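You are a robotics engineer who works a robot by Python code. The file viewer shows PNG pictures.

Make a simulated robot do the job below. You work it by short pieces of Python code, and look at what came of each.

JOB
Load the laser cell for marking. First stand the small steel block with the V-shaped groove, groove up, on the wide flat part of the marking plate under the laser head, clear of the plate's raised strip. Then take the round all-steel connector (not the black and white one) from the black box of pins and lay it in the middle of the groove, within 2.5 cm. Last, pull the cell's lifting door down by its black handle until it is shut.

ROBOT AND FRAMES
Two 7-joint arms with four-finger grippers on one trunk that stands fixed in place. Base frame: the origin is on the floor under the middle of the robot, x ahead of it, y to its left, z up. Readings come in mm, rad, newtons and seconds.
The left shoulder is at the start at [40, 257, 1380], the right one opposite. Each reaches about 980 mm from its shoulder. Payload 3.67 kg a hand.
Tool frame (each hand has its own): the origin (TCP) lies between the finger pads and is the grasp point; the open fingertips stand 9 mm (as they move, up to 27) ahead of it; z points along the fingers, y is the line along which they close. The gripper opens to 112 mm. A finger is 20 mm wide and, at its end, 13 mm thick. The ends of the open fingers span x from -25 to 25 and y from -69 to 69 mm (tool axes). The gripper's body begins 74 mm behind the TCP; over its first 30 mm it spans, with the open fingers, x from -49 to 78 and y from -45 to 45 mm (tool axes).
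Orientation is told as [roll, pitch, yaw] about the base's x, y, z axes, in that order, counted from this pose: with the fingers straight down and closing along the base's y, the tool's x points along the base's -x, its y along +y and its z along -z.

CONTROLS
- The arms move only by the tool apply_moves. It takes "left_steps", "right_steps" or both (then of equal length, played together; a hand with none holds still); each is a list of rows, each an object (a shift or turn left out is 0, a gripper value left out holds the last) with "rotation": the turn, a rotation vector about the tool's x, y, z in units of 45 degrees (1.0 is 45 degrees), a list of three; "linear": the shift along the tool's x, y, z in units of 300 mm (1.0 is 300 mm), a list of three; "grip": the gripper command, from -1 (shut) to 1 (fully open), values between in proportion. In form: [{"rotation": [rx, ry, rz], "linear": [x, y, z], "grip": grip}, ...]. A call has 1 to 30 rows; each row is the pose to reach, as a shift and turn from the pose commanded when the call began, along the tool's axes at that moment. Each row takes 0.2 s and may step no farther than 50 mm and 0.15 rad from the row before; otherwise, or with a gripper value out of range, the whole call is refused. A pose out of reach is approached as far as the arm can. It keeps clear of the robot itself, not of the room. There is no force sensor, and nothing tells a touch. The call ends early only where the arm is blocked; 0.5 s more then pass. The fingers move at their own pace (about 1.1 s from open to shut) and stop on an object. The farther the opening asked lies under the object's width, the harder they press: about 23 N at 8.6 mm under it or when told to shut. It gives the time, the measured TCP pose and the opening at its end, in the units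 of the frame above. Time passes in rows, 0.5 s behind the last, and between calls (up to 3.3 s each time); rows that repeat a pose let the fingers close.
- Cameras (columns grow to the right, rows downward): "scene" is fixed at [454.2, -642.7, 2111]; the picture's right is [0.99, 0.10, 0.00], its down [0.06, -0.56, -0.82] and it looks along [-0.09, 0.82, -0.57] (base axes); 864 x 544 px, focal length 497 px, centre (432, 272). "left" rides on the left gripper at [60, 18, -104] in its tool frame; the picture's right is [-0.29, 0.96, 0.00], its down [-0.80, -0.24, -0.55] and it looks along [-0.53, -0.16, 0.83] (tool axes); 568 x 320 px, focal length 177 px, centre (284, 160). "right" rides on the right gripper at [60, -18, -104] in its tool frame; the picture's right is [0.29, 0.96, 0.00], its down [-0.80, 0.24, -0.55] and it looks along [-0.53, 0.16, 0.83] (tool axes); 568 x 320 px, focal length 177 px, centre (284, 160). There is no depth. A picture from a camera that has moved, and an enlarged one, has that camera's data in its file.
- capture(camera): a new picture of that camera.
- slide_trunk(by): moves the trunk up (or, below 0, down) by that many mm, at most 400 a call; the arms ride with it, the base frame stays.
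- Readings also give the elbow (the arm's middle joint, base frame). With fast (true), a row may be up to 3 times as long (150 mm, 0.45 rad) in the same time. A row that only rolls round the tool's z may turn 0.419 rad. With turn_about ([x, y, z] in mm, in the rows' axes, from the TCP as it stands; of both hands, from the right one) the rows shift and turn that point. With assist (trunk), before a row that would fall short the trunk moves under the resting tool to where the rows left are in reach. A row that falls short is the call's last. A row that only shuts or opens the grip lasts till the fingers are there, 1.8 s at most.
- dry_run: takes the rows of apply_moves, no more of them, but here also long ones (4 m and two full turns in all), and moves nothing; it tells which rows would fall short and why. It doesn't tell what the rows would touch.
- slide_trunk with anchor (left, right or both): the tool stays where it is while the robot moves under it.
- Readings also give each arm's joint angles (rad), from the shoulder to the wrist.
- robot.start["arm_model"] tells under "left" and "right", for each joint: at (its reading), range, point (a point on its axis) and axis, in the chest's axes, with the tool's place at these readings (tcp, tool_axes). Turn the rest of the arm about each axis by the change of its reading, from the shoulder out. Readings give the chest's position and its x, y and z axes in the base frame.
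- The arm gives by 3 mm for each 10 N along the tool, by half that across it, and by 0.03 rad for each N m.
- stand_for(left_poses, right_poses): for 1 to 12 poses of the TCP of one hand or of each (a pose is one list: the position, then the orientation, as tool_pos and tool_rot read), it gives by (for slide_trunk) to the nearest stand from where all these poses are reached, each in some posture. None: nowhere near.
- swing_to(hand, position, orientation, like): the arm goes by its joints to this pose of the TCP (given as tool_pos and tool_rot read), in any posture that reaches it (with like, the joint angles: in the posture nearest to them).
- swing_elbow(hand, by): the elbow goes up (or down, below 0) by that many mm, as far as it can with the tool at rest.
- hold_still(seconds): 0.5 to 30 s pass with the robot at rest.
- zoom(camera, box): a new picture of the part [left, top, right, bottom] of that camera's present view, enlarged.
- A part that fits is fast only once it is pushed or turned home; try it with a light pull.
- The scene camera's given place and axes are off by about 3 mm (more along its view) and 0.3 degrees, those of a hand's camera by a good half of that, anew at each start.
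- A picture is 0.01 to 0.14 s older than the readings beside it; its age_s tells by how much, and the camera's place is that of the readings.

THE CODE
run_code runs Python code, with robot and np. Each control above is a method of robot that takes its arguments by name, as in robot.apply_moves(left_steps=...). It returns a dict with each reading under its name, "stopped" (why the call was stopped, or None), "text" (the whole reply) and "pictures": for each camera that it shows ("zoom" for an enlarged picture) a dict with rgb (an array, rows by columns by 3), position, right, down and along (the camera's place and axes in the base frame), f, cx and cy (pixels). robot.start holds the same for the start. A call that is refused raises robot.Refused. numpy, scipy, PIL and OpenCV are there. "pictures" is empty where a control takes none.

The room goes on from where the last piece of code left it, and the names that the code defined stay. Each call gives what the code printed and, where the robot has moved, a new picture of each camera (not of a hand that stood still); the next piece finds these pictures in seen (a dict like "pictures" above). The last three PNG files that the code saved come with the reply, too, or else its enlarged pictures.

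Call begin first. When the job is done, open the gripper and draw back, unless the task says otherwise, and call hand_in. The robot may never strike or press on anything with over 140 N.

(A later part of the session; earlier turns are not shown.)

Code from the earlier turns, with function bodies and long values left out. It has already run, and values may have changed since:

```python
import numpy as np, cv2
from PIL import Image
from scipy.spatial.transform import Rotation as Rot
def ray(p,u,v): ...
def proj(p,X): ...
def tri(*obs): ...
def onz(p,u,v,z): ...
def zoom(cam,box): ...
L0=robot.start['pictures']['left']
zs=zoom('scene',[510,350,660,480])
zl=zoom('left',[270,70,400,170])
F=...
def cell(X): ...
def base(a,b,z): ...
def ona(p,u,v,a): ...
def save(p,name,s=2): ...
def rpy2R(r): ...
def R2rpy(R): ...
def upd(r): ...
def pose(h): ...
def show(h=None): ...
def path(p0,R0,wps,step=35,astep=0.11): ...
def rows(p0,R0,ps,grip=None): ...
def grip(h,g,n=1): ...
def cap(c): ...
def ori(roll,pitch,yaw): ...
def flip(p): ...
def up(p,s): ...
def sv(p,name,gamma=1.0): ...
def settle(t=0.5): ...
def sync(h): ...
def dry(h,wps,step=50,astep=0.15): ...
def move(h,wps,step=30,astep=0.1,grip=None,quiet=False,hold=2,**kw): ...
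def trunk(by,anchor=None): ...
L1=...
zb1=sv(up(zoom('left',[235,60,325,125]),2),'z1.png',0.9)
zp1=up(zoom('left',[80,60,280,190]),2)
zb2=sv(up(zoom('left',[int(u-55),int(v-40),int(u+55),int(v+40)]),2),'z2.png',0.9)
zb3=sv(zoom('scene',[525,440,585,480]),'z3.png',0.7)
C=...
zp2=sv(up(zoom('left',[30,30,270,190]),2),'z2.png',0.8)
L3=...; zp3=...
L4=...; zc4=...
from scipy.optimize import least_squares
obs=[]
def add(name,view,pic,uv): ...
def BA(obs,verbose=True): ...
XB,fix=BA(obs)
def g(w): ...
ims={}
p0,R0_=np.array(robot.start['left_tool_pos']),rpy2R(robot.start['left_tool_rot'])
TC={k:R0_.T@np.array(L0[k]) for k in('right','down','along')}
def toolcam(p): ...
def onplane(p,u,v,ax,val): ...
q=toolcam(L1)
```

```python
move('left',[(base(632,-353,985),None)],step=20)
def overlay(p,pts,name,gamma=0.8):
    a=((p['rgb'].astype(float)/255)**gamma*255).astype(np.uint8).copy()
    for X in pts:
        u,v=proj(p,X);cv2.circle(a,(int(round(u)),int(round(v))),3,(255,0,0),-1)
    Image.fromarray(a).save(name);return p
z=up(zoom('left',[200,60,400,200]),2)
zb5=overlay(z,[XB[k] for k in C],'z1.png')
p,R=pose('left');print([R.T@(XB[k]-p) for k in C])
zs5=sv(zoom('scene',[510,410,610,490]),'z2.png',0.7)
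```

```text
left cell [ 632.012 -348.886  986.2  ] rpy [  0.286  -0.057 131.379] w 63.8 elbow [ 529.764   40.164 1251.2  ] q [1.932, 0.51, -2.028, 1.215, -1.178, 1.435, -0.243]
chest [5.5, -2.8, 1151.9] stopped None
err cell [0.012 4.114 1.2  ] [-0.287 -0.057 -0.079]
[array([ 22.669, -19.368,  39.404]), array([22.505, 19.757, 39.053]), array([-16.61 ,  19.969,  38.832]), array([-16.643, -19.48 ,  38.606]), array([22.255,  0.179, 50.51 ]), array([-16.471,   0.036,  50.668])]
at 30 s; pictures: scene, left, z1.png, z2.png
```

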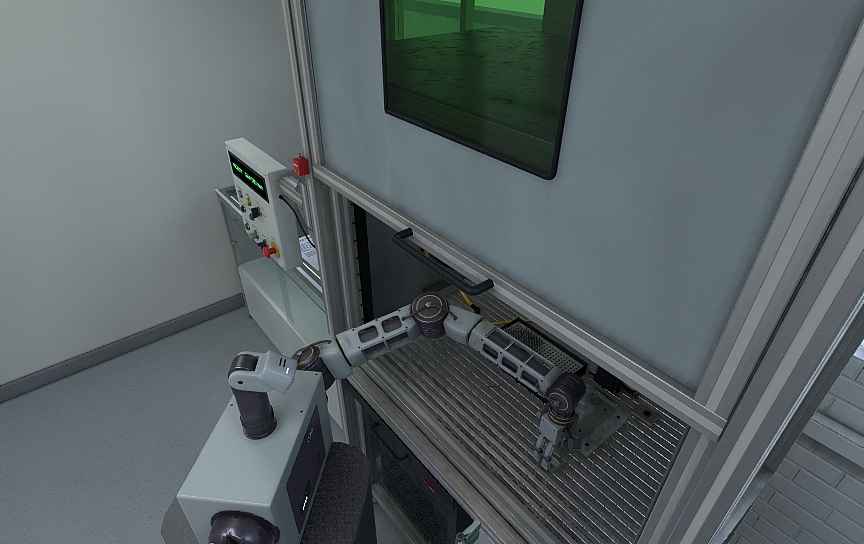

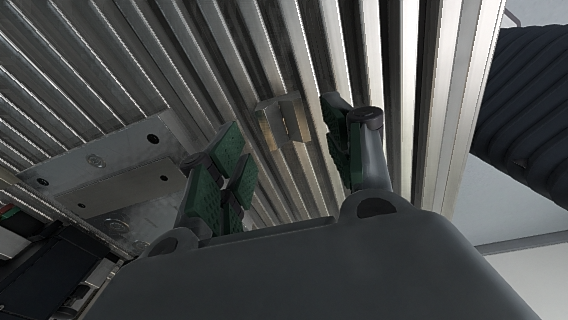

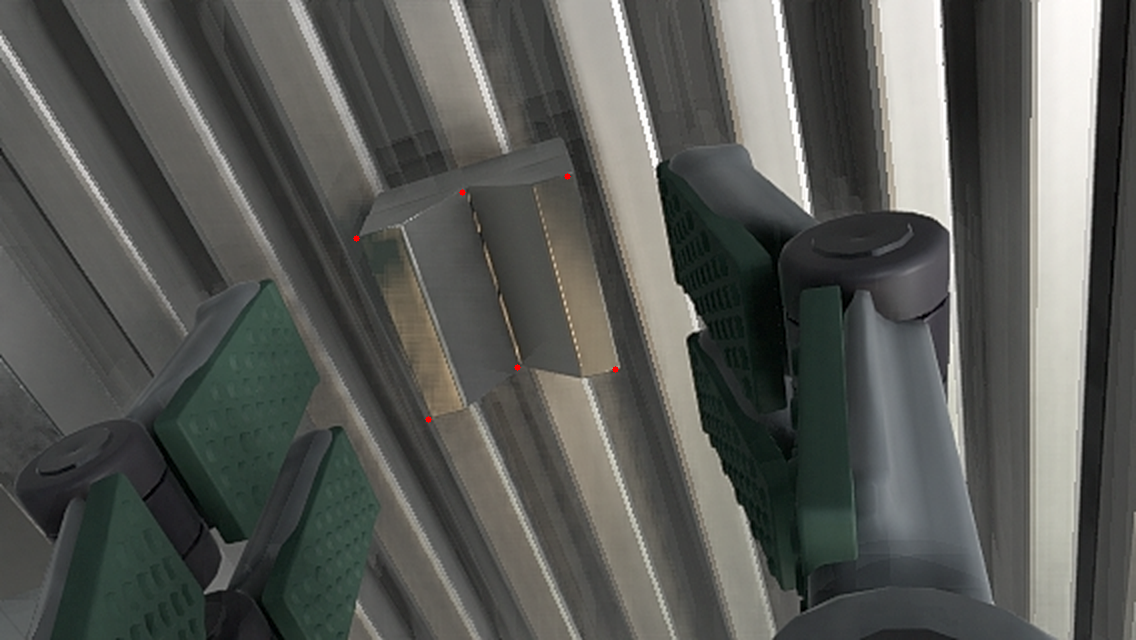

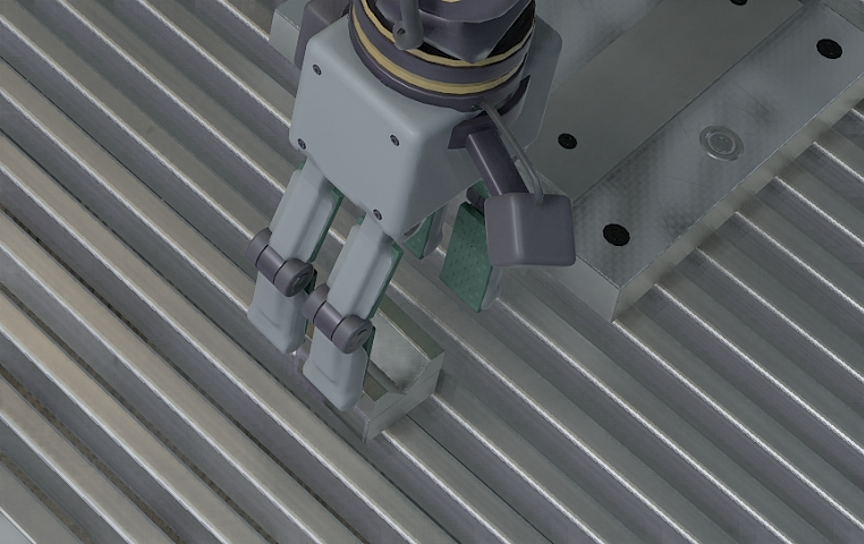

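```python
move('left',[(base(631.7,-356.3,975),None),(base(631.7,-356.3,952),None)],step=12)
grip('left',g(44),1)
grip('left',g(28),3);show('left')
zb6=overlay(up(zoom('left',[200,60,400,200]),2),[XB[k] for k in C],'z1.png')
zs6=sv(zoom('scene',[510,410,610,490]),'z2.png',0.7)
```

```text
left cell [ 629.891 -354.26   953.2  ] rpy [  0.286  -0.057 131.379] w 63.8 elbow [ 530.259   29.911 1241.   ] q [1.908, 0.489, -2.068, 1.21, -1.168, 1.377, -0.243]
chest [4.6, -1.1, 1148.4] stopped None
err cell [-1.809  2.04   1.2  ] [-0.287 -0.057 -0.079]
left width 43.7 None
left width 40.0 None
left cell [ 629.891 -353.695  953.5  ] rpy [ -0.057   0.057 131.379] w 40.0 elbow [ 529.128   33.305 1240.6  ] q [1.911, 0.492, -2.07, 1.218, -1.173, 1.372, -0.237]
chest [4.4, -1.2, 1148.4] stopped None
at 32 s; pictures: scene, left, z1.png, z2.png
```

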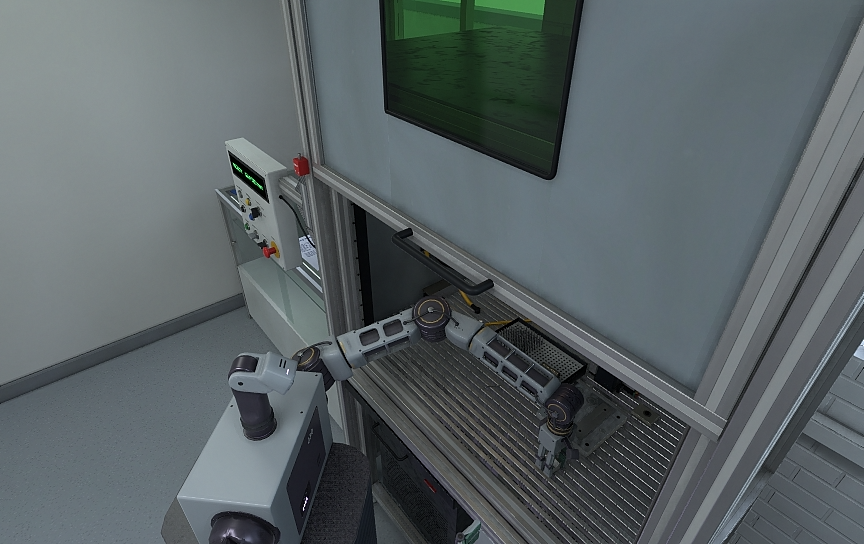

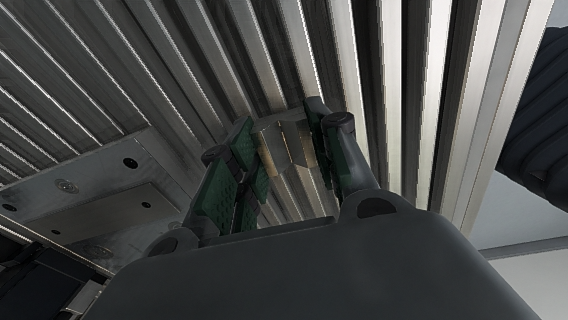

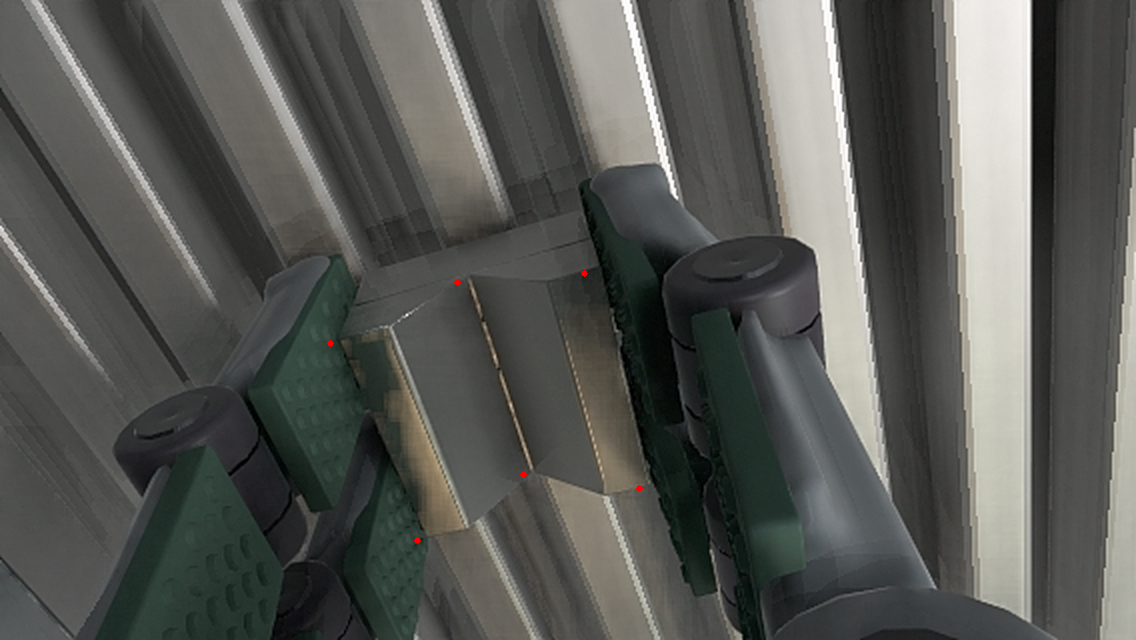

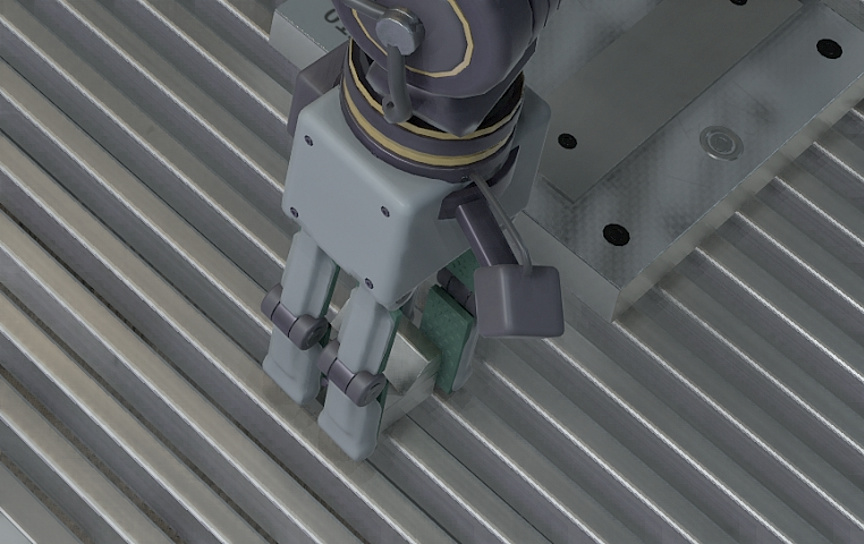

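```python
w=[(base(631.7,-356.3,1020),None),(base(815,-266,1020),ori(0,0,135)),(base(815,-266,997),None)]
if dry('left',w):
    move('left',w[:1],step=15)
    move('left',w[1:],step=20)
    zb7=sv(up(zoom('left',[170,40,430,220]),2),'z1.png',0.8)
    zs7=sv(zoom('scene',[520,360,650,470]),'z2.png',0.7)
```

```text
every row is in reach
left cell [ 630.81  -355.463 1021.7  ] rpy [ -0.172   0.172 131.265] w 40.0 elbow [ 521.279   37.901 1267.4  ] q [1.984, 0.489, -2.023, 1.183, -1.147, 1.485, -0.255]
chest [4.8, -1.0, 1148.4] stopped None
err cell [-0.89   0.837  1.7  ] [0.172 0.172 0.035]
left cell [ 813.738 -264.175  998.5  ] rpy [  0.115   0.172 134.989] w 40.0 elbow [ 533.866   31.82  1217.5  ] q [1.833, 0.496, -2.037, 0.649, -1.162, 1.55, -0.689]
chest [5.4, -0.8, 1149.2] stopped None
err cell [-1.262  1.825  1.5  ] [-0.115  0.172  0.011]
at 38 s; pictures: scene, left, z1.png, z2.png
```

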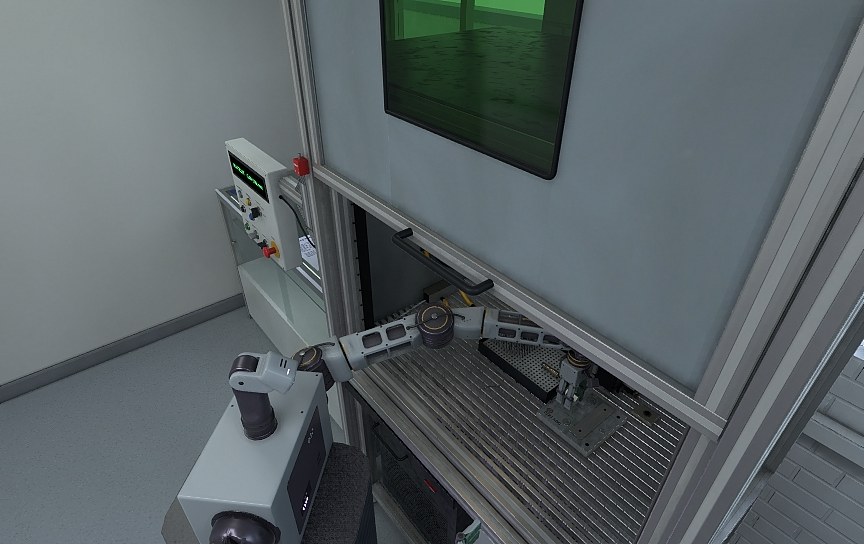

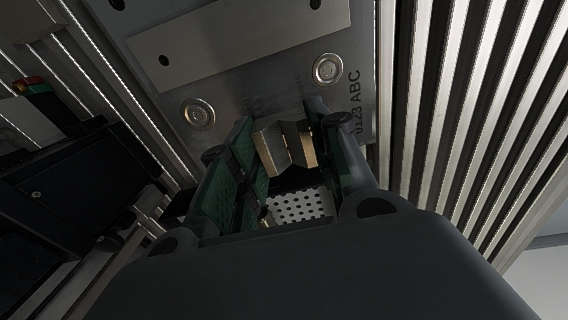

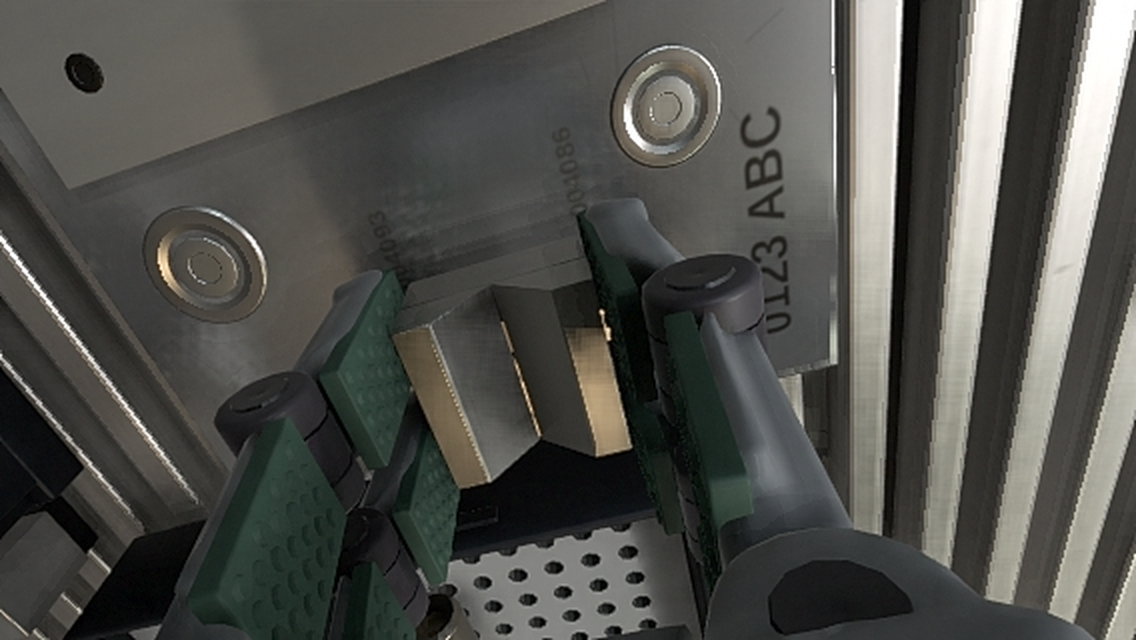

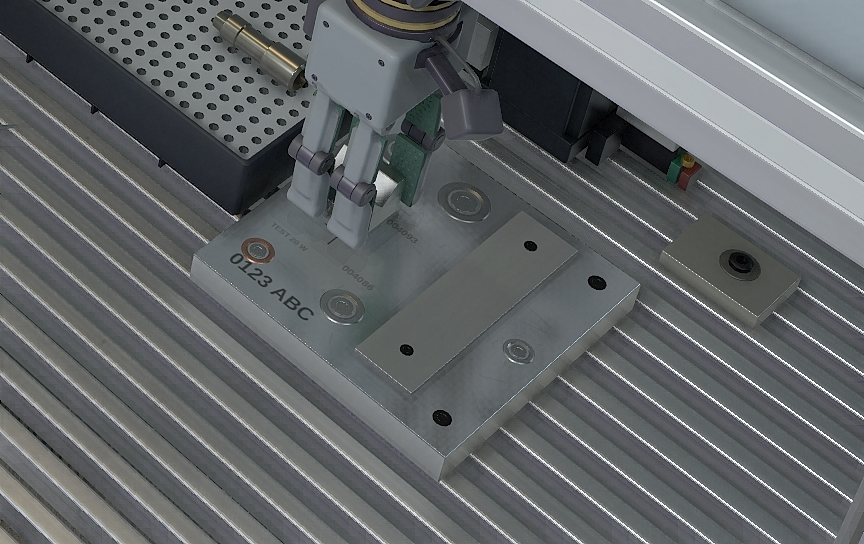

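```python
move('left',[(base(815,-266,978),None)],step=8,quiet=True)
move('left',[(base(815,-266,972),None)],step=2)
zb8=sv(up(zoom('left',[200,60,400,200]),2),'z1.png',0.8)
zs8=sv(zoom('scene',[540,380,610,440]),'z2.png',0.7)
```

```text
left cell [ 813.456 -264.599  976.2  ] rpy [  0.      0.057 134.989] w 40.0 elbow [ 534.643   31.749 1205.6  ] q [1.803, 0.503, -2.037, 0.665, -1.169, 1.515, -0.682]
chest [5.1, -1.0, 1149.2] stopped None
err cell [-1.544  1.401  4.2  ] [-0.     0.057  0.011]
at 40 s; pictures: scene, left, z1.png, z2.png
```

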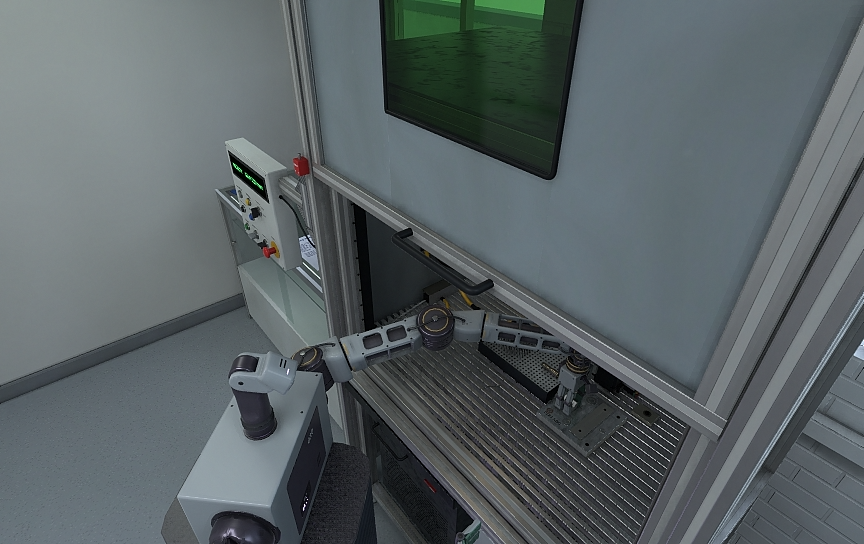

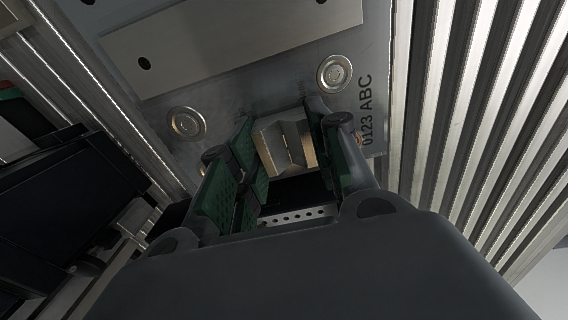

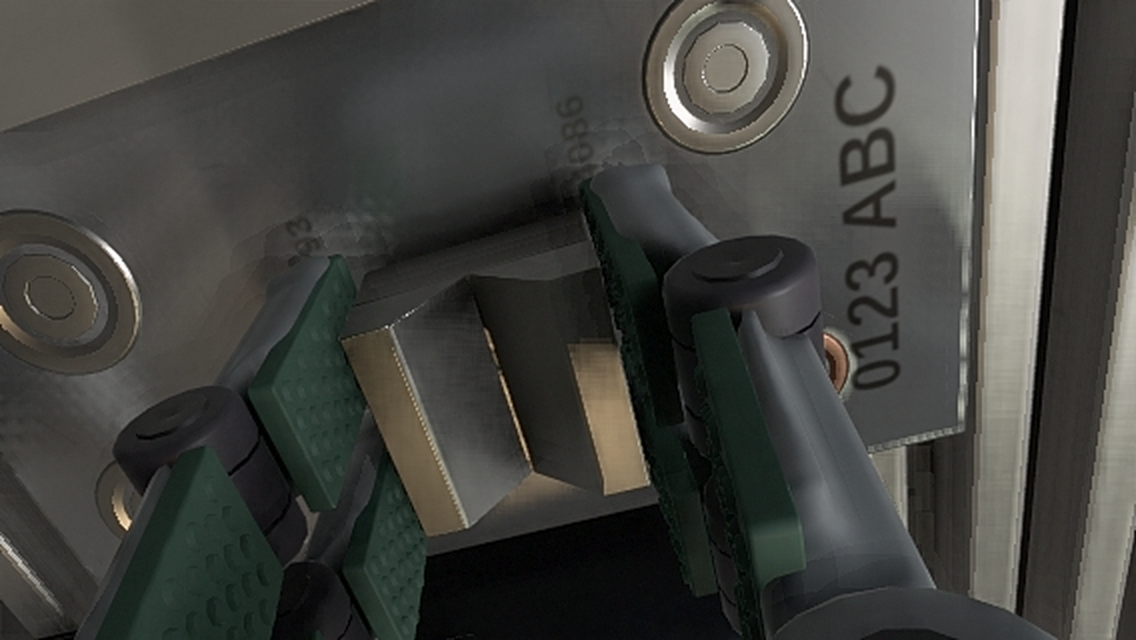

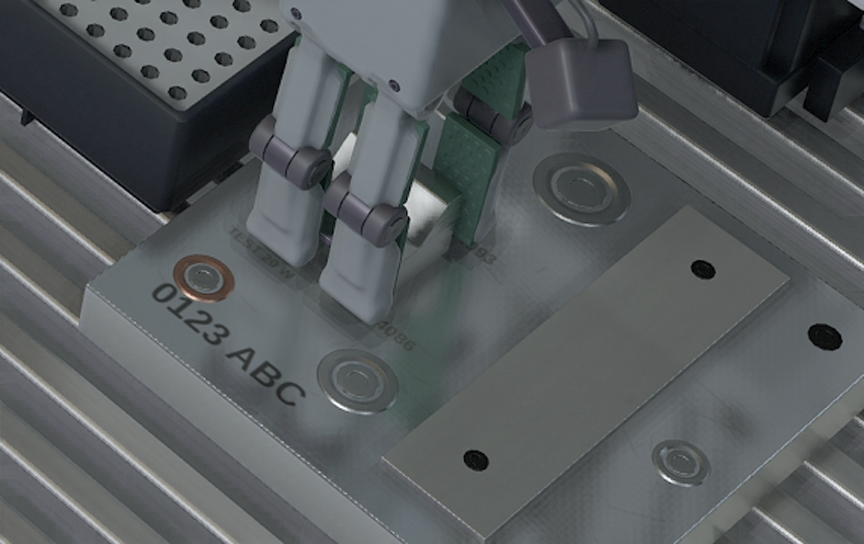

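```python
grip('left',g(46),2);show('left')
grip('left',g(60),1)
move('left',[(base(815,-266,1050),None)],step=15)
L9=up(cap('left'),3)
zb9=sv(up(zoom('left',[200,40,400,180]),2),'z1.png',0.8)
zs9=sv(zoom('scene',[530,370,640,460]),'z2.png',0.7)
```

```text
left width 45.4 None
left cell [ 813.244 -263.397  974.7  ] rpy [  0.115   0.057 134.989] w 45.4 elbow [ 536.765   29.769 1208.3  ] q [1.799, 0.501, -2.037, 0.661, -1.168, 1.515, -0.682]
chest [5.0, -1.0, 1149.2] stopped None
left width 59.9 None
left cell [ 815.223 -265.801 1051.3  ] rpy [  0.057  -0.115 135.046] w 59.8 elbow [ 523.118   14.001 1234.7  ] q [1.871, 0.442, -2.011, 0.539, -1.169, 1.648, -0.731]
chest [5.1, -1.1, 1149.2] stopped None
err cell [0.223 0.199 1.3  ] [-0.057 -0.115 -0.046]
at 43 s; pictures: scene, left, z1.png, z2.png
```

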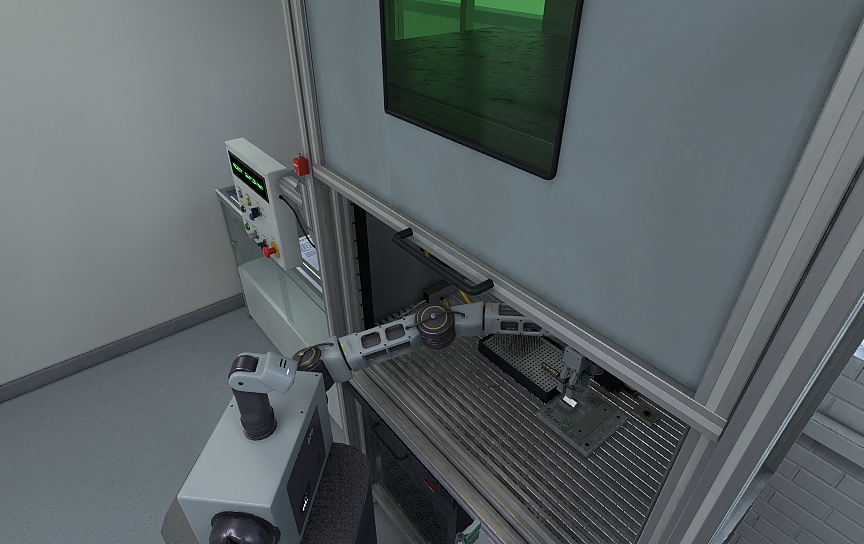

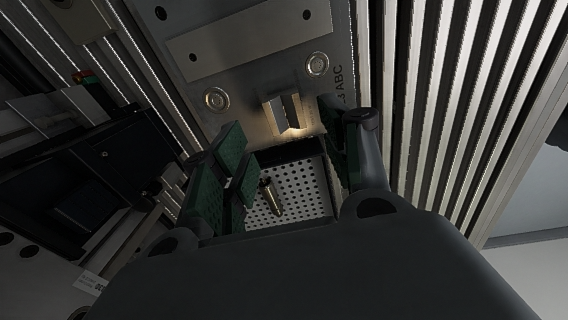

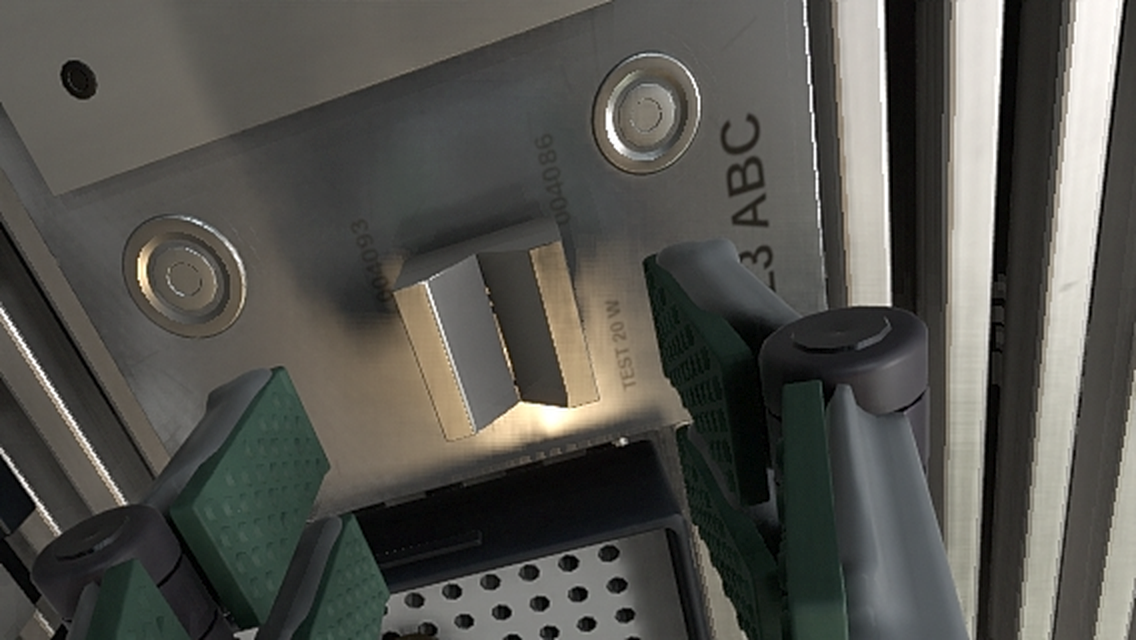

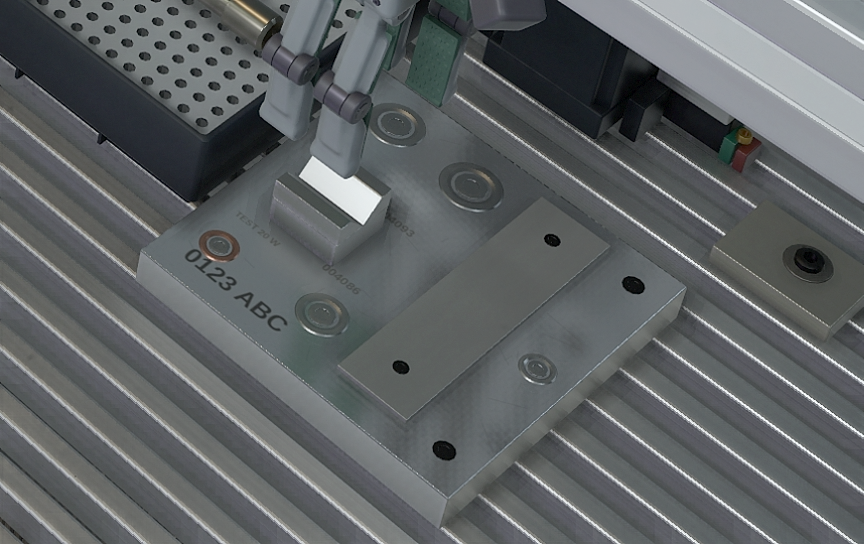

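```python
q=fix(zb9,'x')
BK=[onz(q,u,v,967.8) for u,v in[(394,291),(561,240),(599,401),(447,441)]];print([cell(x) for x in BK],cell(np.mean(BK,0)))
grip('left',g(80),1)
move('left',[(base(820,-170,1045),None)],step=20)
zc5=sv(up(zoom('left',[180,40,380,180]),2),'z1.png',0.8)
move('left',[(base(880,-120,1045),None)],step=20)
zc6=sv(up(zoom('left',[200,20,400,160]),2),'z2.png',0.8)
zc7=sv(zoom('scene',[520,345,590,395]),'z3.png',0.7)
```

```text
[array([ 835.415, -281.572,  967.8  ]), array([ 795.608, -281.442,  967.8  ]), array([ 795.887, -241.186,  967.8  ]), array([ 835.872, -241.66 ,  967.8  ])] [ 815.695 -261.465  967.8  ]
left width 79.6 None
left cell [ 819.112 -169.423 1049.   ] rpy [  0.172  -0.115 135.046] w 79.6 elbow [ 548.22   133.431 1253.1  ] q [1.998, 0.77, -2.063, 0.967, -1.218, 1.593, -0.66]
chest [5.8, 0.9, 1152.9] stopped None
err cell [-0.888  0.577  4.   ] [-0.172 -0.115 -0.046]
left cell [ 881.055 -119.077 1046.5  ] rpy [  0.344  -0.057 134.874] w 79.6 elbow [ 553.17   113.491 1235.9  ] q [1.925, 0.731, -2.046, 0.686, -1.223, 1.63, -0.883]
chest [6.0, 1.2, 1152.9] stopped None
err cell [1.055 0.923 1.5  ] [-0.344 -0.058  0.126]
at 47 s; pictures: scene, left, z1.png, z2.png, z3.png
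```

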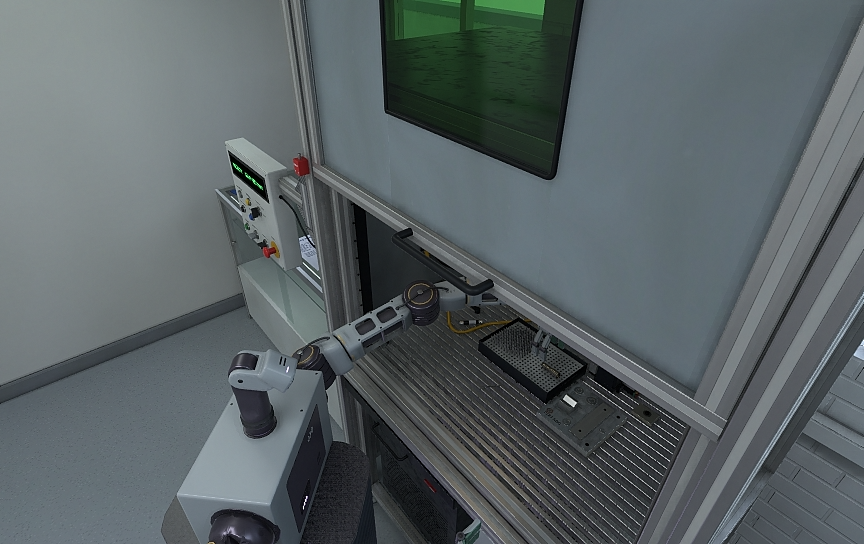

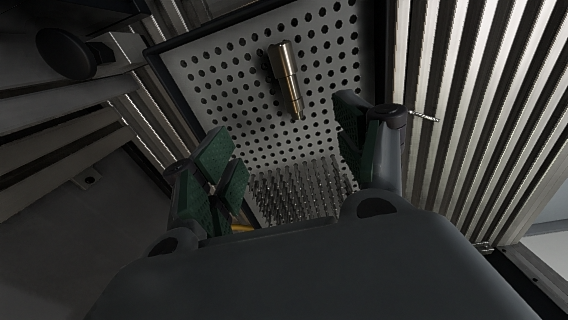

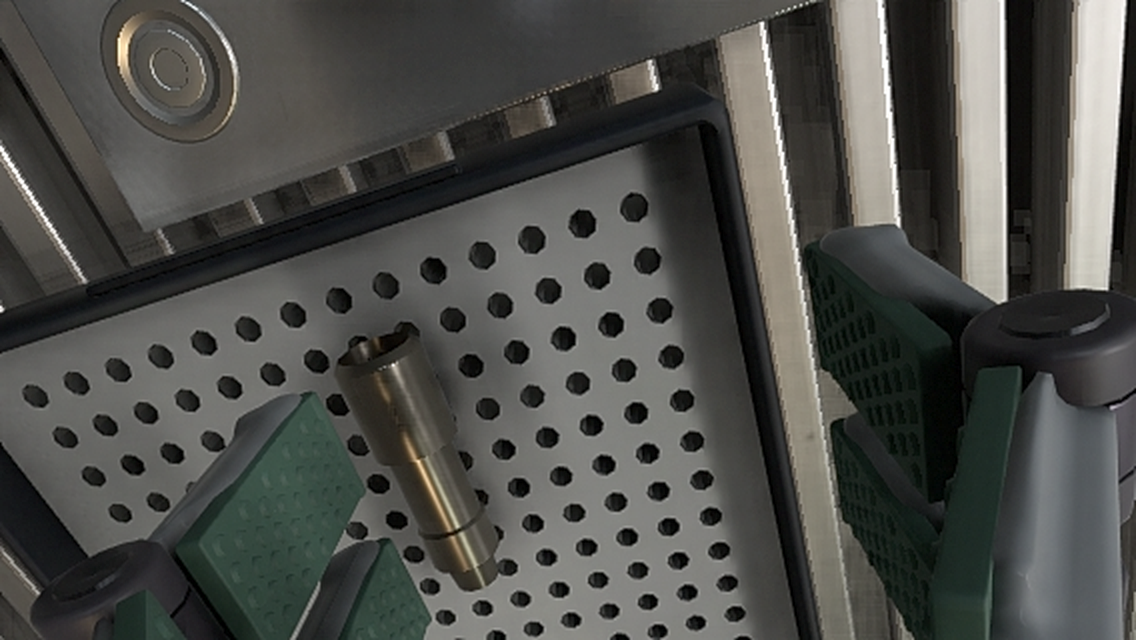

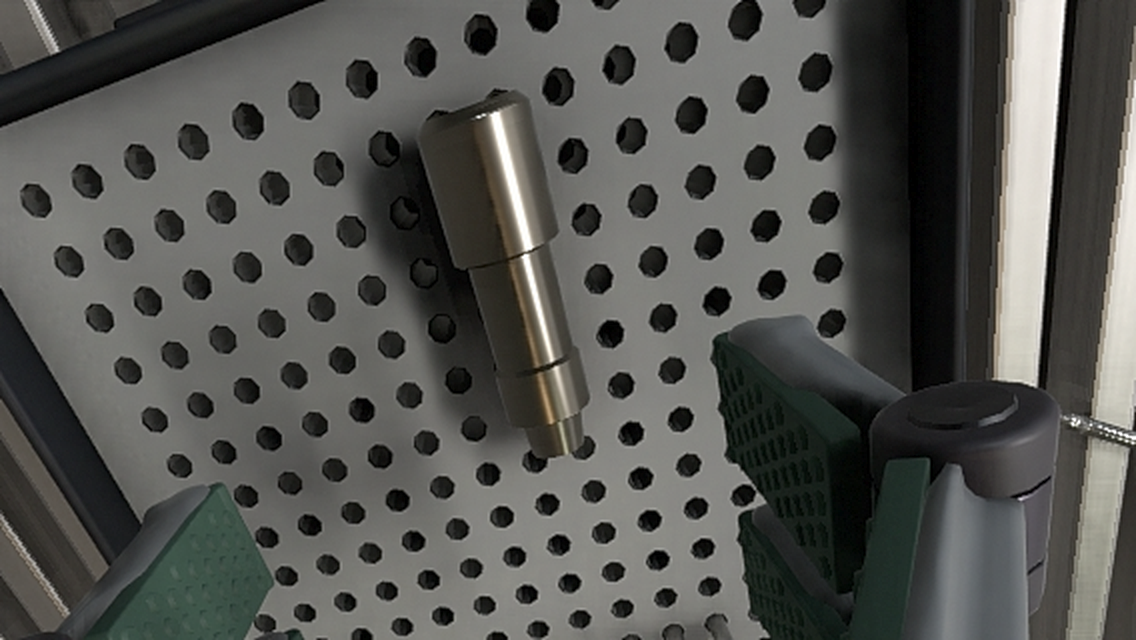

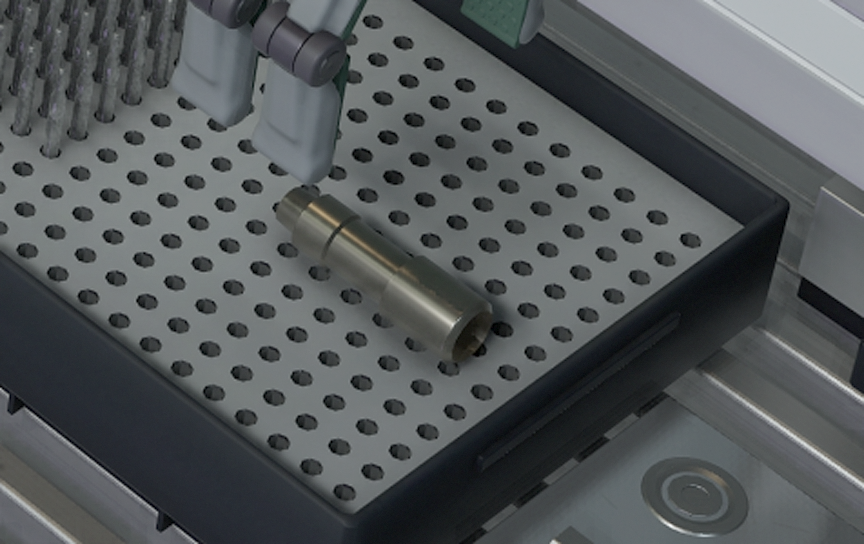

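```python
H={'c0r0':{'L4':(610,20),'L5':(634,208),'S':(345,493)},'c0r2':{'L4':(629,117),'L5':(660,310),'L6':(815,72),'S':(279,442)},'c0r5':{'L4':(654,242),'L5':(692,441),'L6':(828,267),'S':(182,368)},
'c13r0':{'L4':(114,197),'L5':(35,396),'L6':(35,200),'S':(691,241)},'c13r3':{'L4':(178,311),'L5':(120,513),'L6':(128,370),'S':(592,172)}}
PV={'L4':zc4,'L5':zc5,'L6':zc6,'S':zc7}
for k,d in H.items():
    for v,uv in d.items(): add(k if k!='c0r0' else 'hole1',v,PV[v],uv)
add('b1','L5',zc5,(171,68))
XB,fix=BA(obs,False)
for k in ['hole1','c0r2','c0r5','c13r0','c13r3','cross','b1']:print(k,cell(XB[k]))
f5,f6,f4,f7=fix(zc5,'L5'),fix(zc6,'L6'),fix(zc4,'L4'),fix(zc7,'S')
print([cell(f['position']-p['position']) for f,p in((f4,zc4),(f5,zc5),(f6,zc6))])
big=[(f6,419,135),(f6,455,266),(f6,530,102),(f6,557,235),(f5,336,370),(f5,382,463),(f5,420,337),(f5,456,433),(f4,367,160),(f4,397,243),(f4,434,137),(f4,461,221)]
col=[(f6,498,380),(f6,511,425),(f6,579,350),(f6,590,400),(f5,425,540),(f5,446,572),(f5,486,512),(f5,498,545),(f4,433,317),(f4,445,351),(f4,484,299),(f4,494,335)]
def rs(x):
    c=base(x[0],-150,x[1]);d=base(x[2],1,x[3]);d/=np.linalg.norm(d);r=[]
    for L,rad in((big,x[4]),(col,x[5])):
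        for p,u,v in L:
            o,e=ray(p,u,v);n=np.cross(d,e);n/=np.linalg.norm(n);r.append(abs((o-c)@n)-rad)
    return r
s=least_squares(rs,[868,972,0,0,9,7.5]);print(s.x,np.std(s.fun))
print('open end',cell(tri((f7,471,336),(f5,378,353))[0]),'tip',cell(tri((f7,287,205),(f6,557,445),(f5,476,577))[0]))
for nm,uv in{'big start':(474,112),'big end':(506,251),'collar start':(538,365),'collar end':(550,413),'tip':(558,450)}.items():print(nm,cell(onz(f6,*uv,s.x[1])))
print('pins',cell(onz(f6,716,622,963)),cell(onz(f4,606,495,963)))
```

```text
hole1 [ 802.858 -191.684  961.881]
c0r2 [ 802.953 -167.682  961.315]
c0r5 [ 803.057 -131.815  961.573]
c13r0 [ 959.521 -191.979  960.714]
c13r3 [ 959.252 -155.865  961.051]
cross [ 810.95  -262.131  941.363]
b1 [ 894.981 -245.768  941.71 ]
[array([ 1.083, -0.676, -0.588]), array([ 0.209, -0.109, -0.014]), array([ 0.235, -0.674,  0.059])]
[868.159 971.46    0.002  -0.007  10.298   8.703] 0.4646751262156858
open end [ 867.881 -180.971  972.295] tip [ 868.824 -113.542  971.289]
big start [ 867.609 -180.46   971.46 ]
big end [ 868.494 -156.166  971.46 ]
collar start [ 868.143 -132.489  971.46 ]
collar end [ 868.296 -121.492  971.46 ]
tip [ 868.698 -112.585  971.46 ]
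pins [839.278 -48.963 963.   ] [839.535 -48.089 963.   ]
at 47 s; pictures: none, as the robot has not moved
```

```python
grip('left',g(42),1)
move('left',[(base(868,-150.5,1045),None),(base(868,-150.5,1015),None)],step=15)
CN=[base(868.2+da,b,971.5) for da in(-10,10) for b in(-181,-156)]+[base(868.3,-112.5,971.5)]
zc8=overlay(up(zoom('left',[200,60,400,200]),2),CN+[XB['hole1'],XB['c0r2'],XB['c13r0']],'z1.png')
p,R=pose('left');print([R.T@(x-p) for x in CN])
```

```text
left width 41.6 None
left cell [ 868.893 -148.634 1016.7  ] rpy [  0.172   0.    134.932] w 41.6 elbow [ 551.19  104.44 1230.9 ] q [1.881, 0.71, -2.032, 0.724, -1.225, 1.578, -0.826]
chest [5.8, 0.9, 1152.9] stopped None
err cell [0.893 1.866 1.7  ] [-0.172 -0.     0.068]
[array([32.379, 10.518, 45.232]), array([ 7.379, 10.548, 45.232]), array([32.355, -9.481, 45.172]), array([ 7.355, -9.452, 45.172]), array([-36.133,   0.5  ,  45.202])]
at 50 s; pictures: scene, left, z1.png
```

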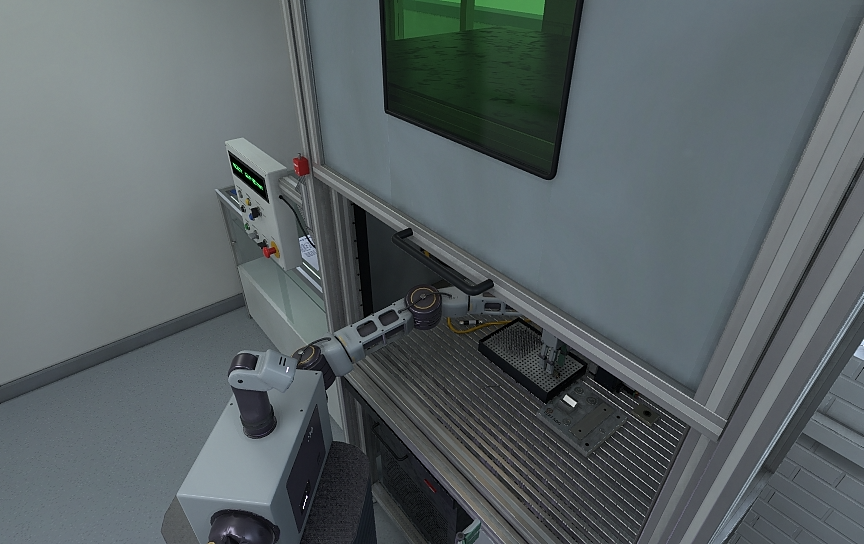

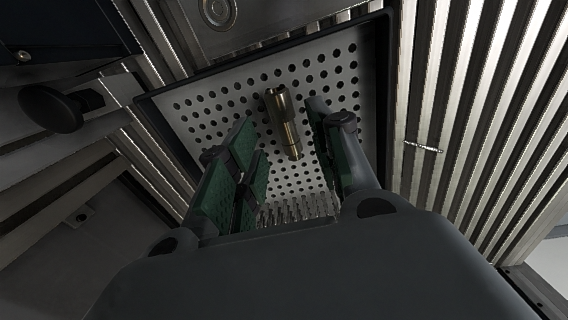

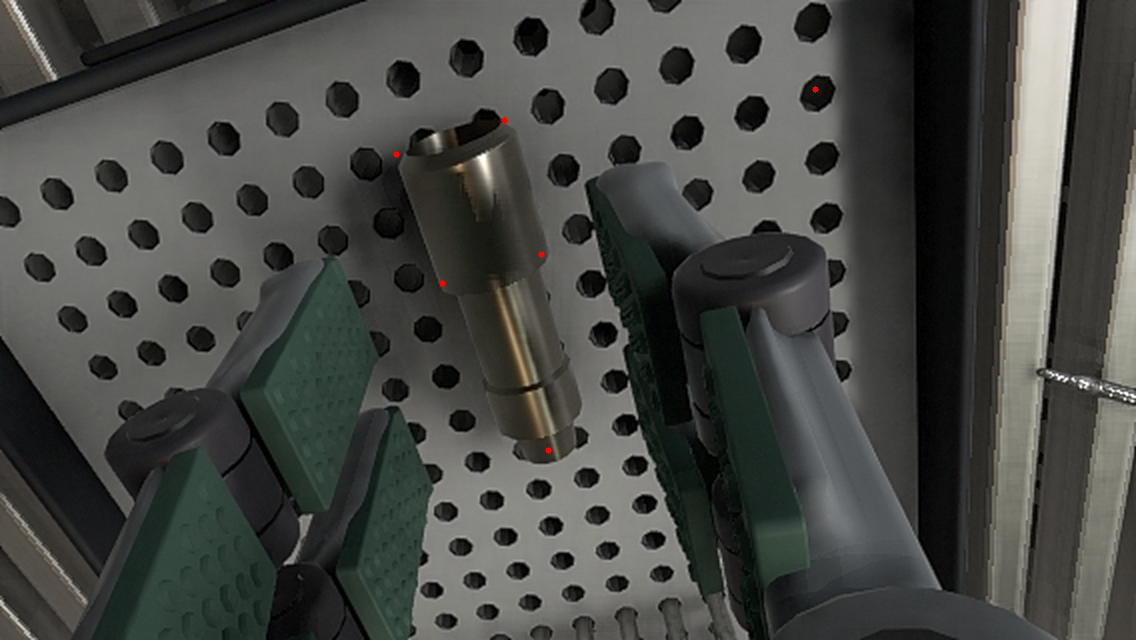

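```python
move('left',[(base(867.6,-150,990.5),None)],step=7)
grip('left',g(26),1)
grip('left',g(8),3);show('left')
zc9=overlay(up(zoom('left',[200,60,400,200]),2),CN+[XB['hole1'],XB['c0r2'],XB['c13r0']],'z1.png')
move('left',[(base(867.6,-150,1010),None)],step=6)
zc10=sv(up(zoom('left',[200,60,400,200]),2),'z2.png',0.8)
zc11=sv(zoom('scene',[520,340,590,390]),'z3.png',0.7)
```

```text
left cell [ 866.489 -148.775  992.6  ] rpy [  0.172   0.    135.046] w 41.6 elbow [ 552.25   110.733 1222.1  ] q [1.881, 0.724, -2.087, 0.77, -1.189, 1.527, -0.81]
chest [5.4, 0.4, 1149.8] stopped None
err cell [-1.111  1.225  2.1  ] [-0.172  0.    -0.046]
left width 25.7 None
left width 21.7 None
left cell [ 866.771 -147.927  993.2  ] rpy [  0.229   0.    135.046] w 21.7 elbow [ 550.2    109.955 1221.5  ] q [1.88, 0.721, -2.087, 0.761, -1.189, 1.529, -0.813]
chest [5.4, 0.6, 1149.8] stopped None
left cell [ 867.903 -149.058 1011.9  ] rpy [  0.229   0.    135.046] w 21.7 elbow [ 549.705  105.925 1229.1  ] q [1.897, 0.707, -2.079, 0.731, -1.189, 1.564, -0.826]
chest [5.4, 0.6, 1149.8] stopped None
err cell [0.303 0.942 1.9  ] [-0.229  0.    -0.046]
at 54 s; pictures: scene, left, z1.png, z2.png, z3.png
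```

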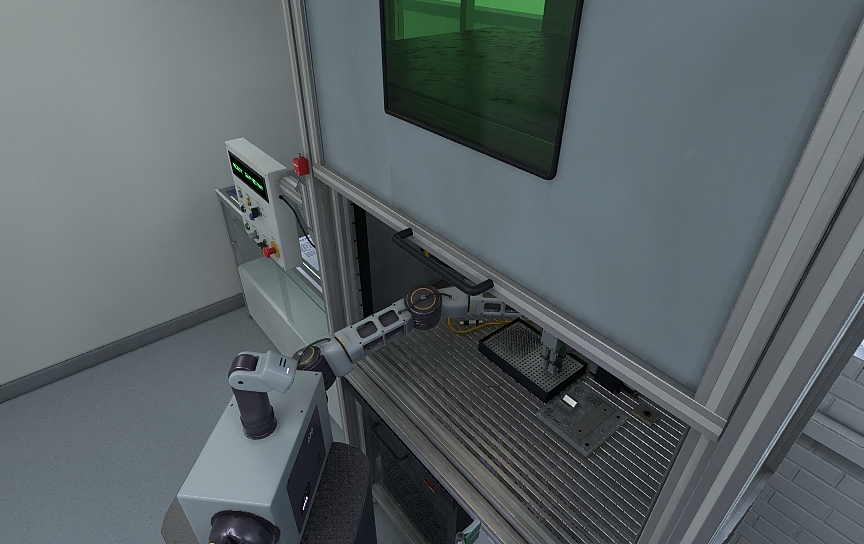

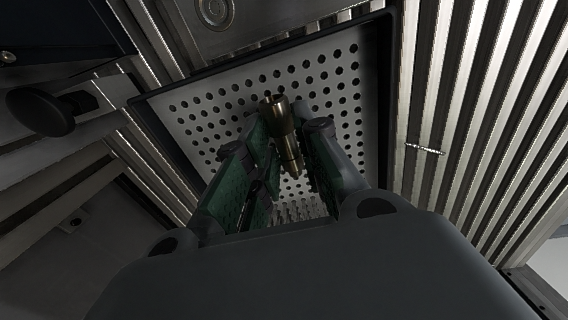

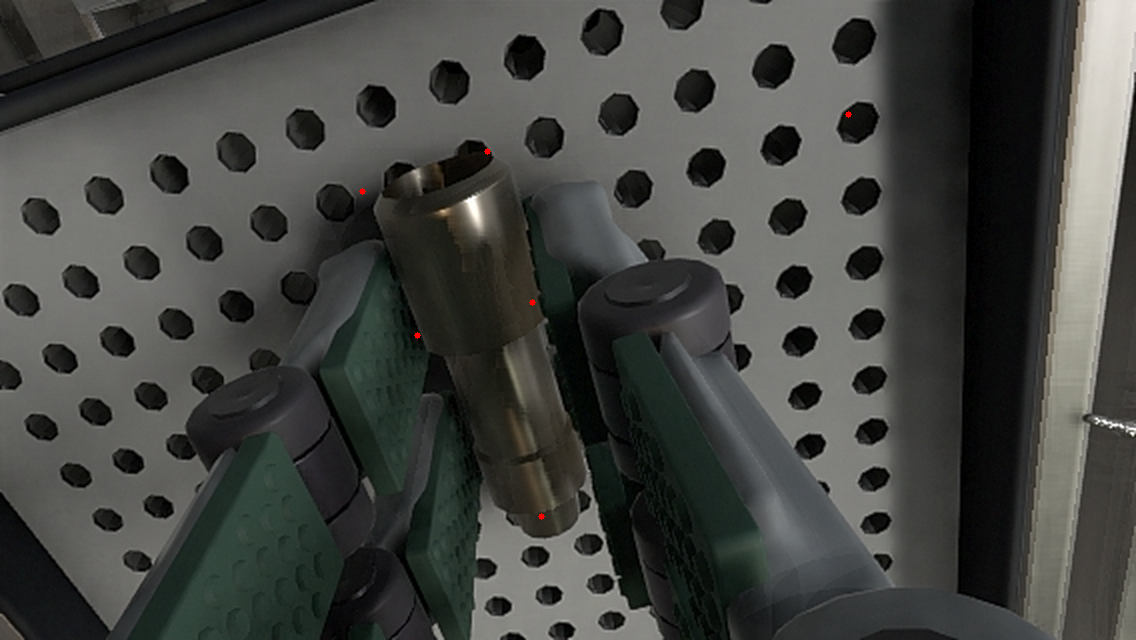

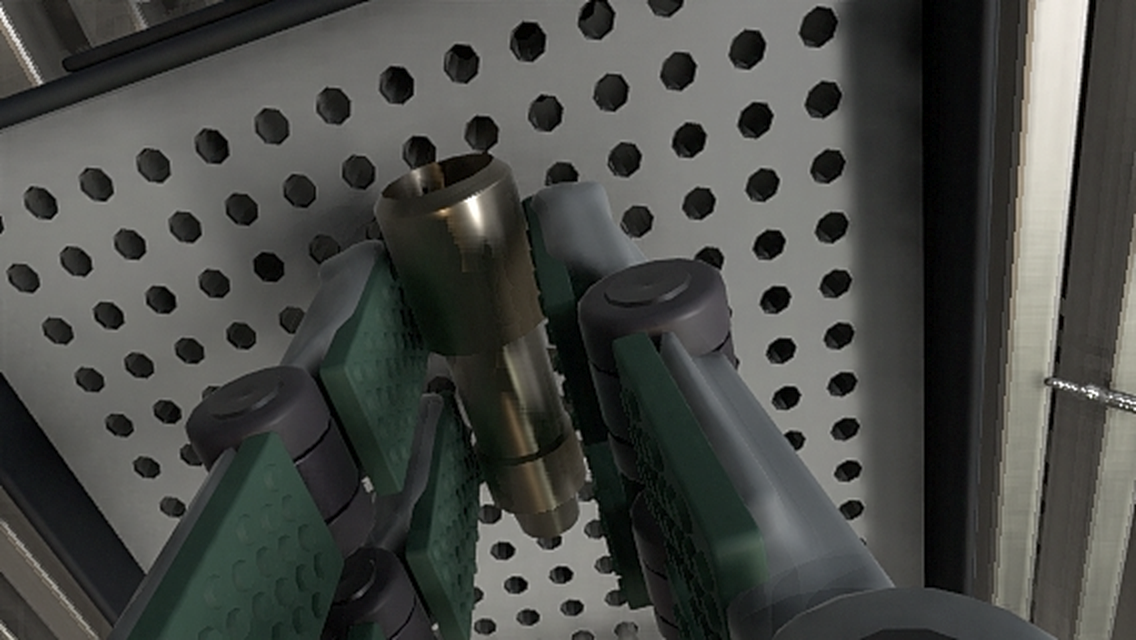

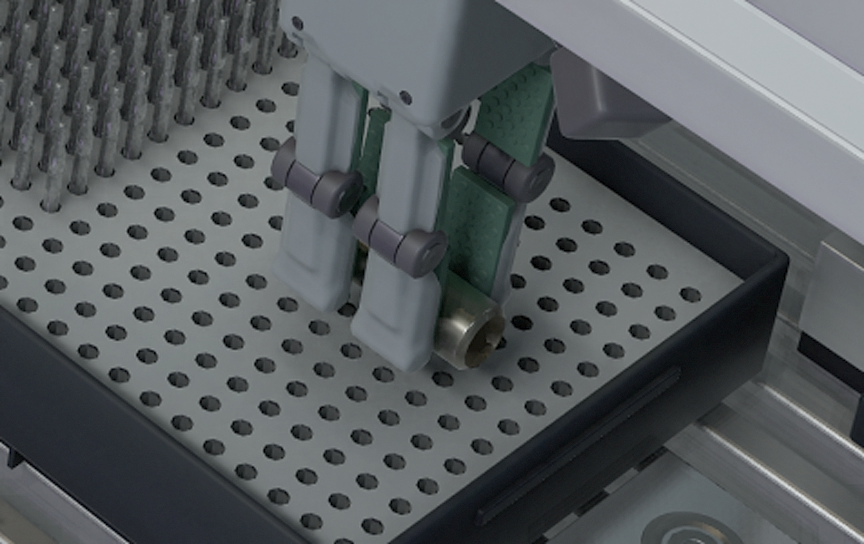

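```python
move('left',[(base(867.6,-150,1040),None),(base(815,-263.5,1040),None)],step=15,quiet=True)
move('left',[(base(815,-263.5,1005),None)],step=10)
zc12=overlay(up(zoom('left',[200,60,400,200]),2),BK,'z1.png')
zc13=sv(zoom('scene',[540,372,610,422]),'z2.png',0.7)
```

```text
left cell [ 813.668 -261.276 1005.8  ] rpy [  0.229  -0.057 135.046] w 21.7 elbow [ 536.34    31.749 1223.1  ] q [1.834, 0.504, -2.014, 0.654, -1.183, 1.567, -0.689]
chest [5.7, 0.1, 1149.8] stopped None
err cell [-1.332  2.224  0.8  ] [-0.229 -0.057 -0.046]
at 59 s; pictures: scene, left, z1.png, z2.png
```

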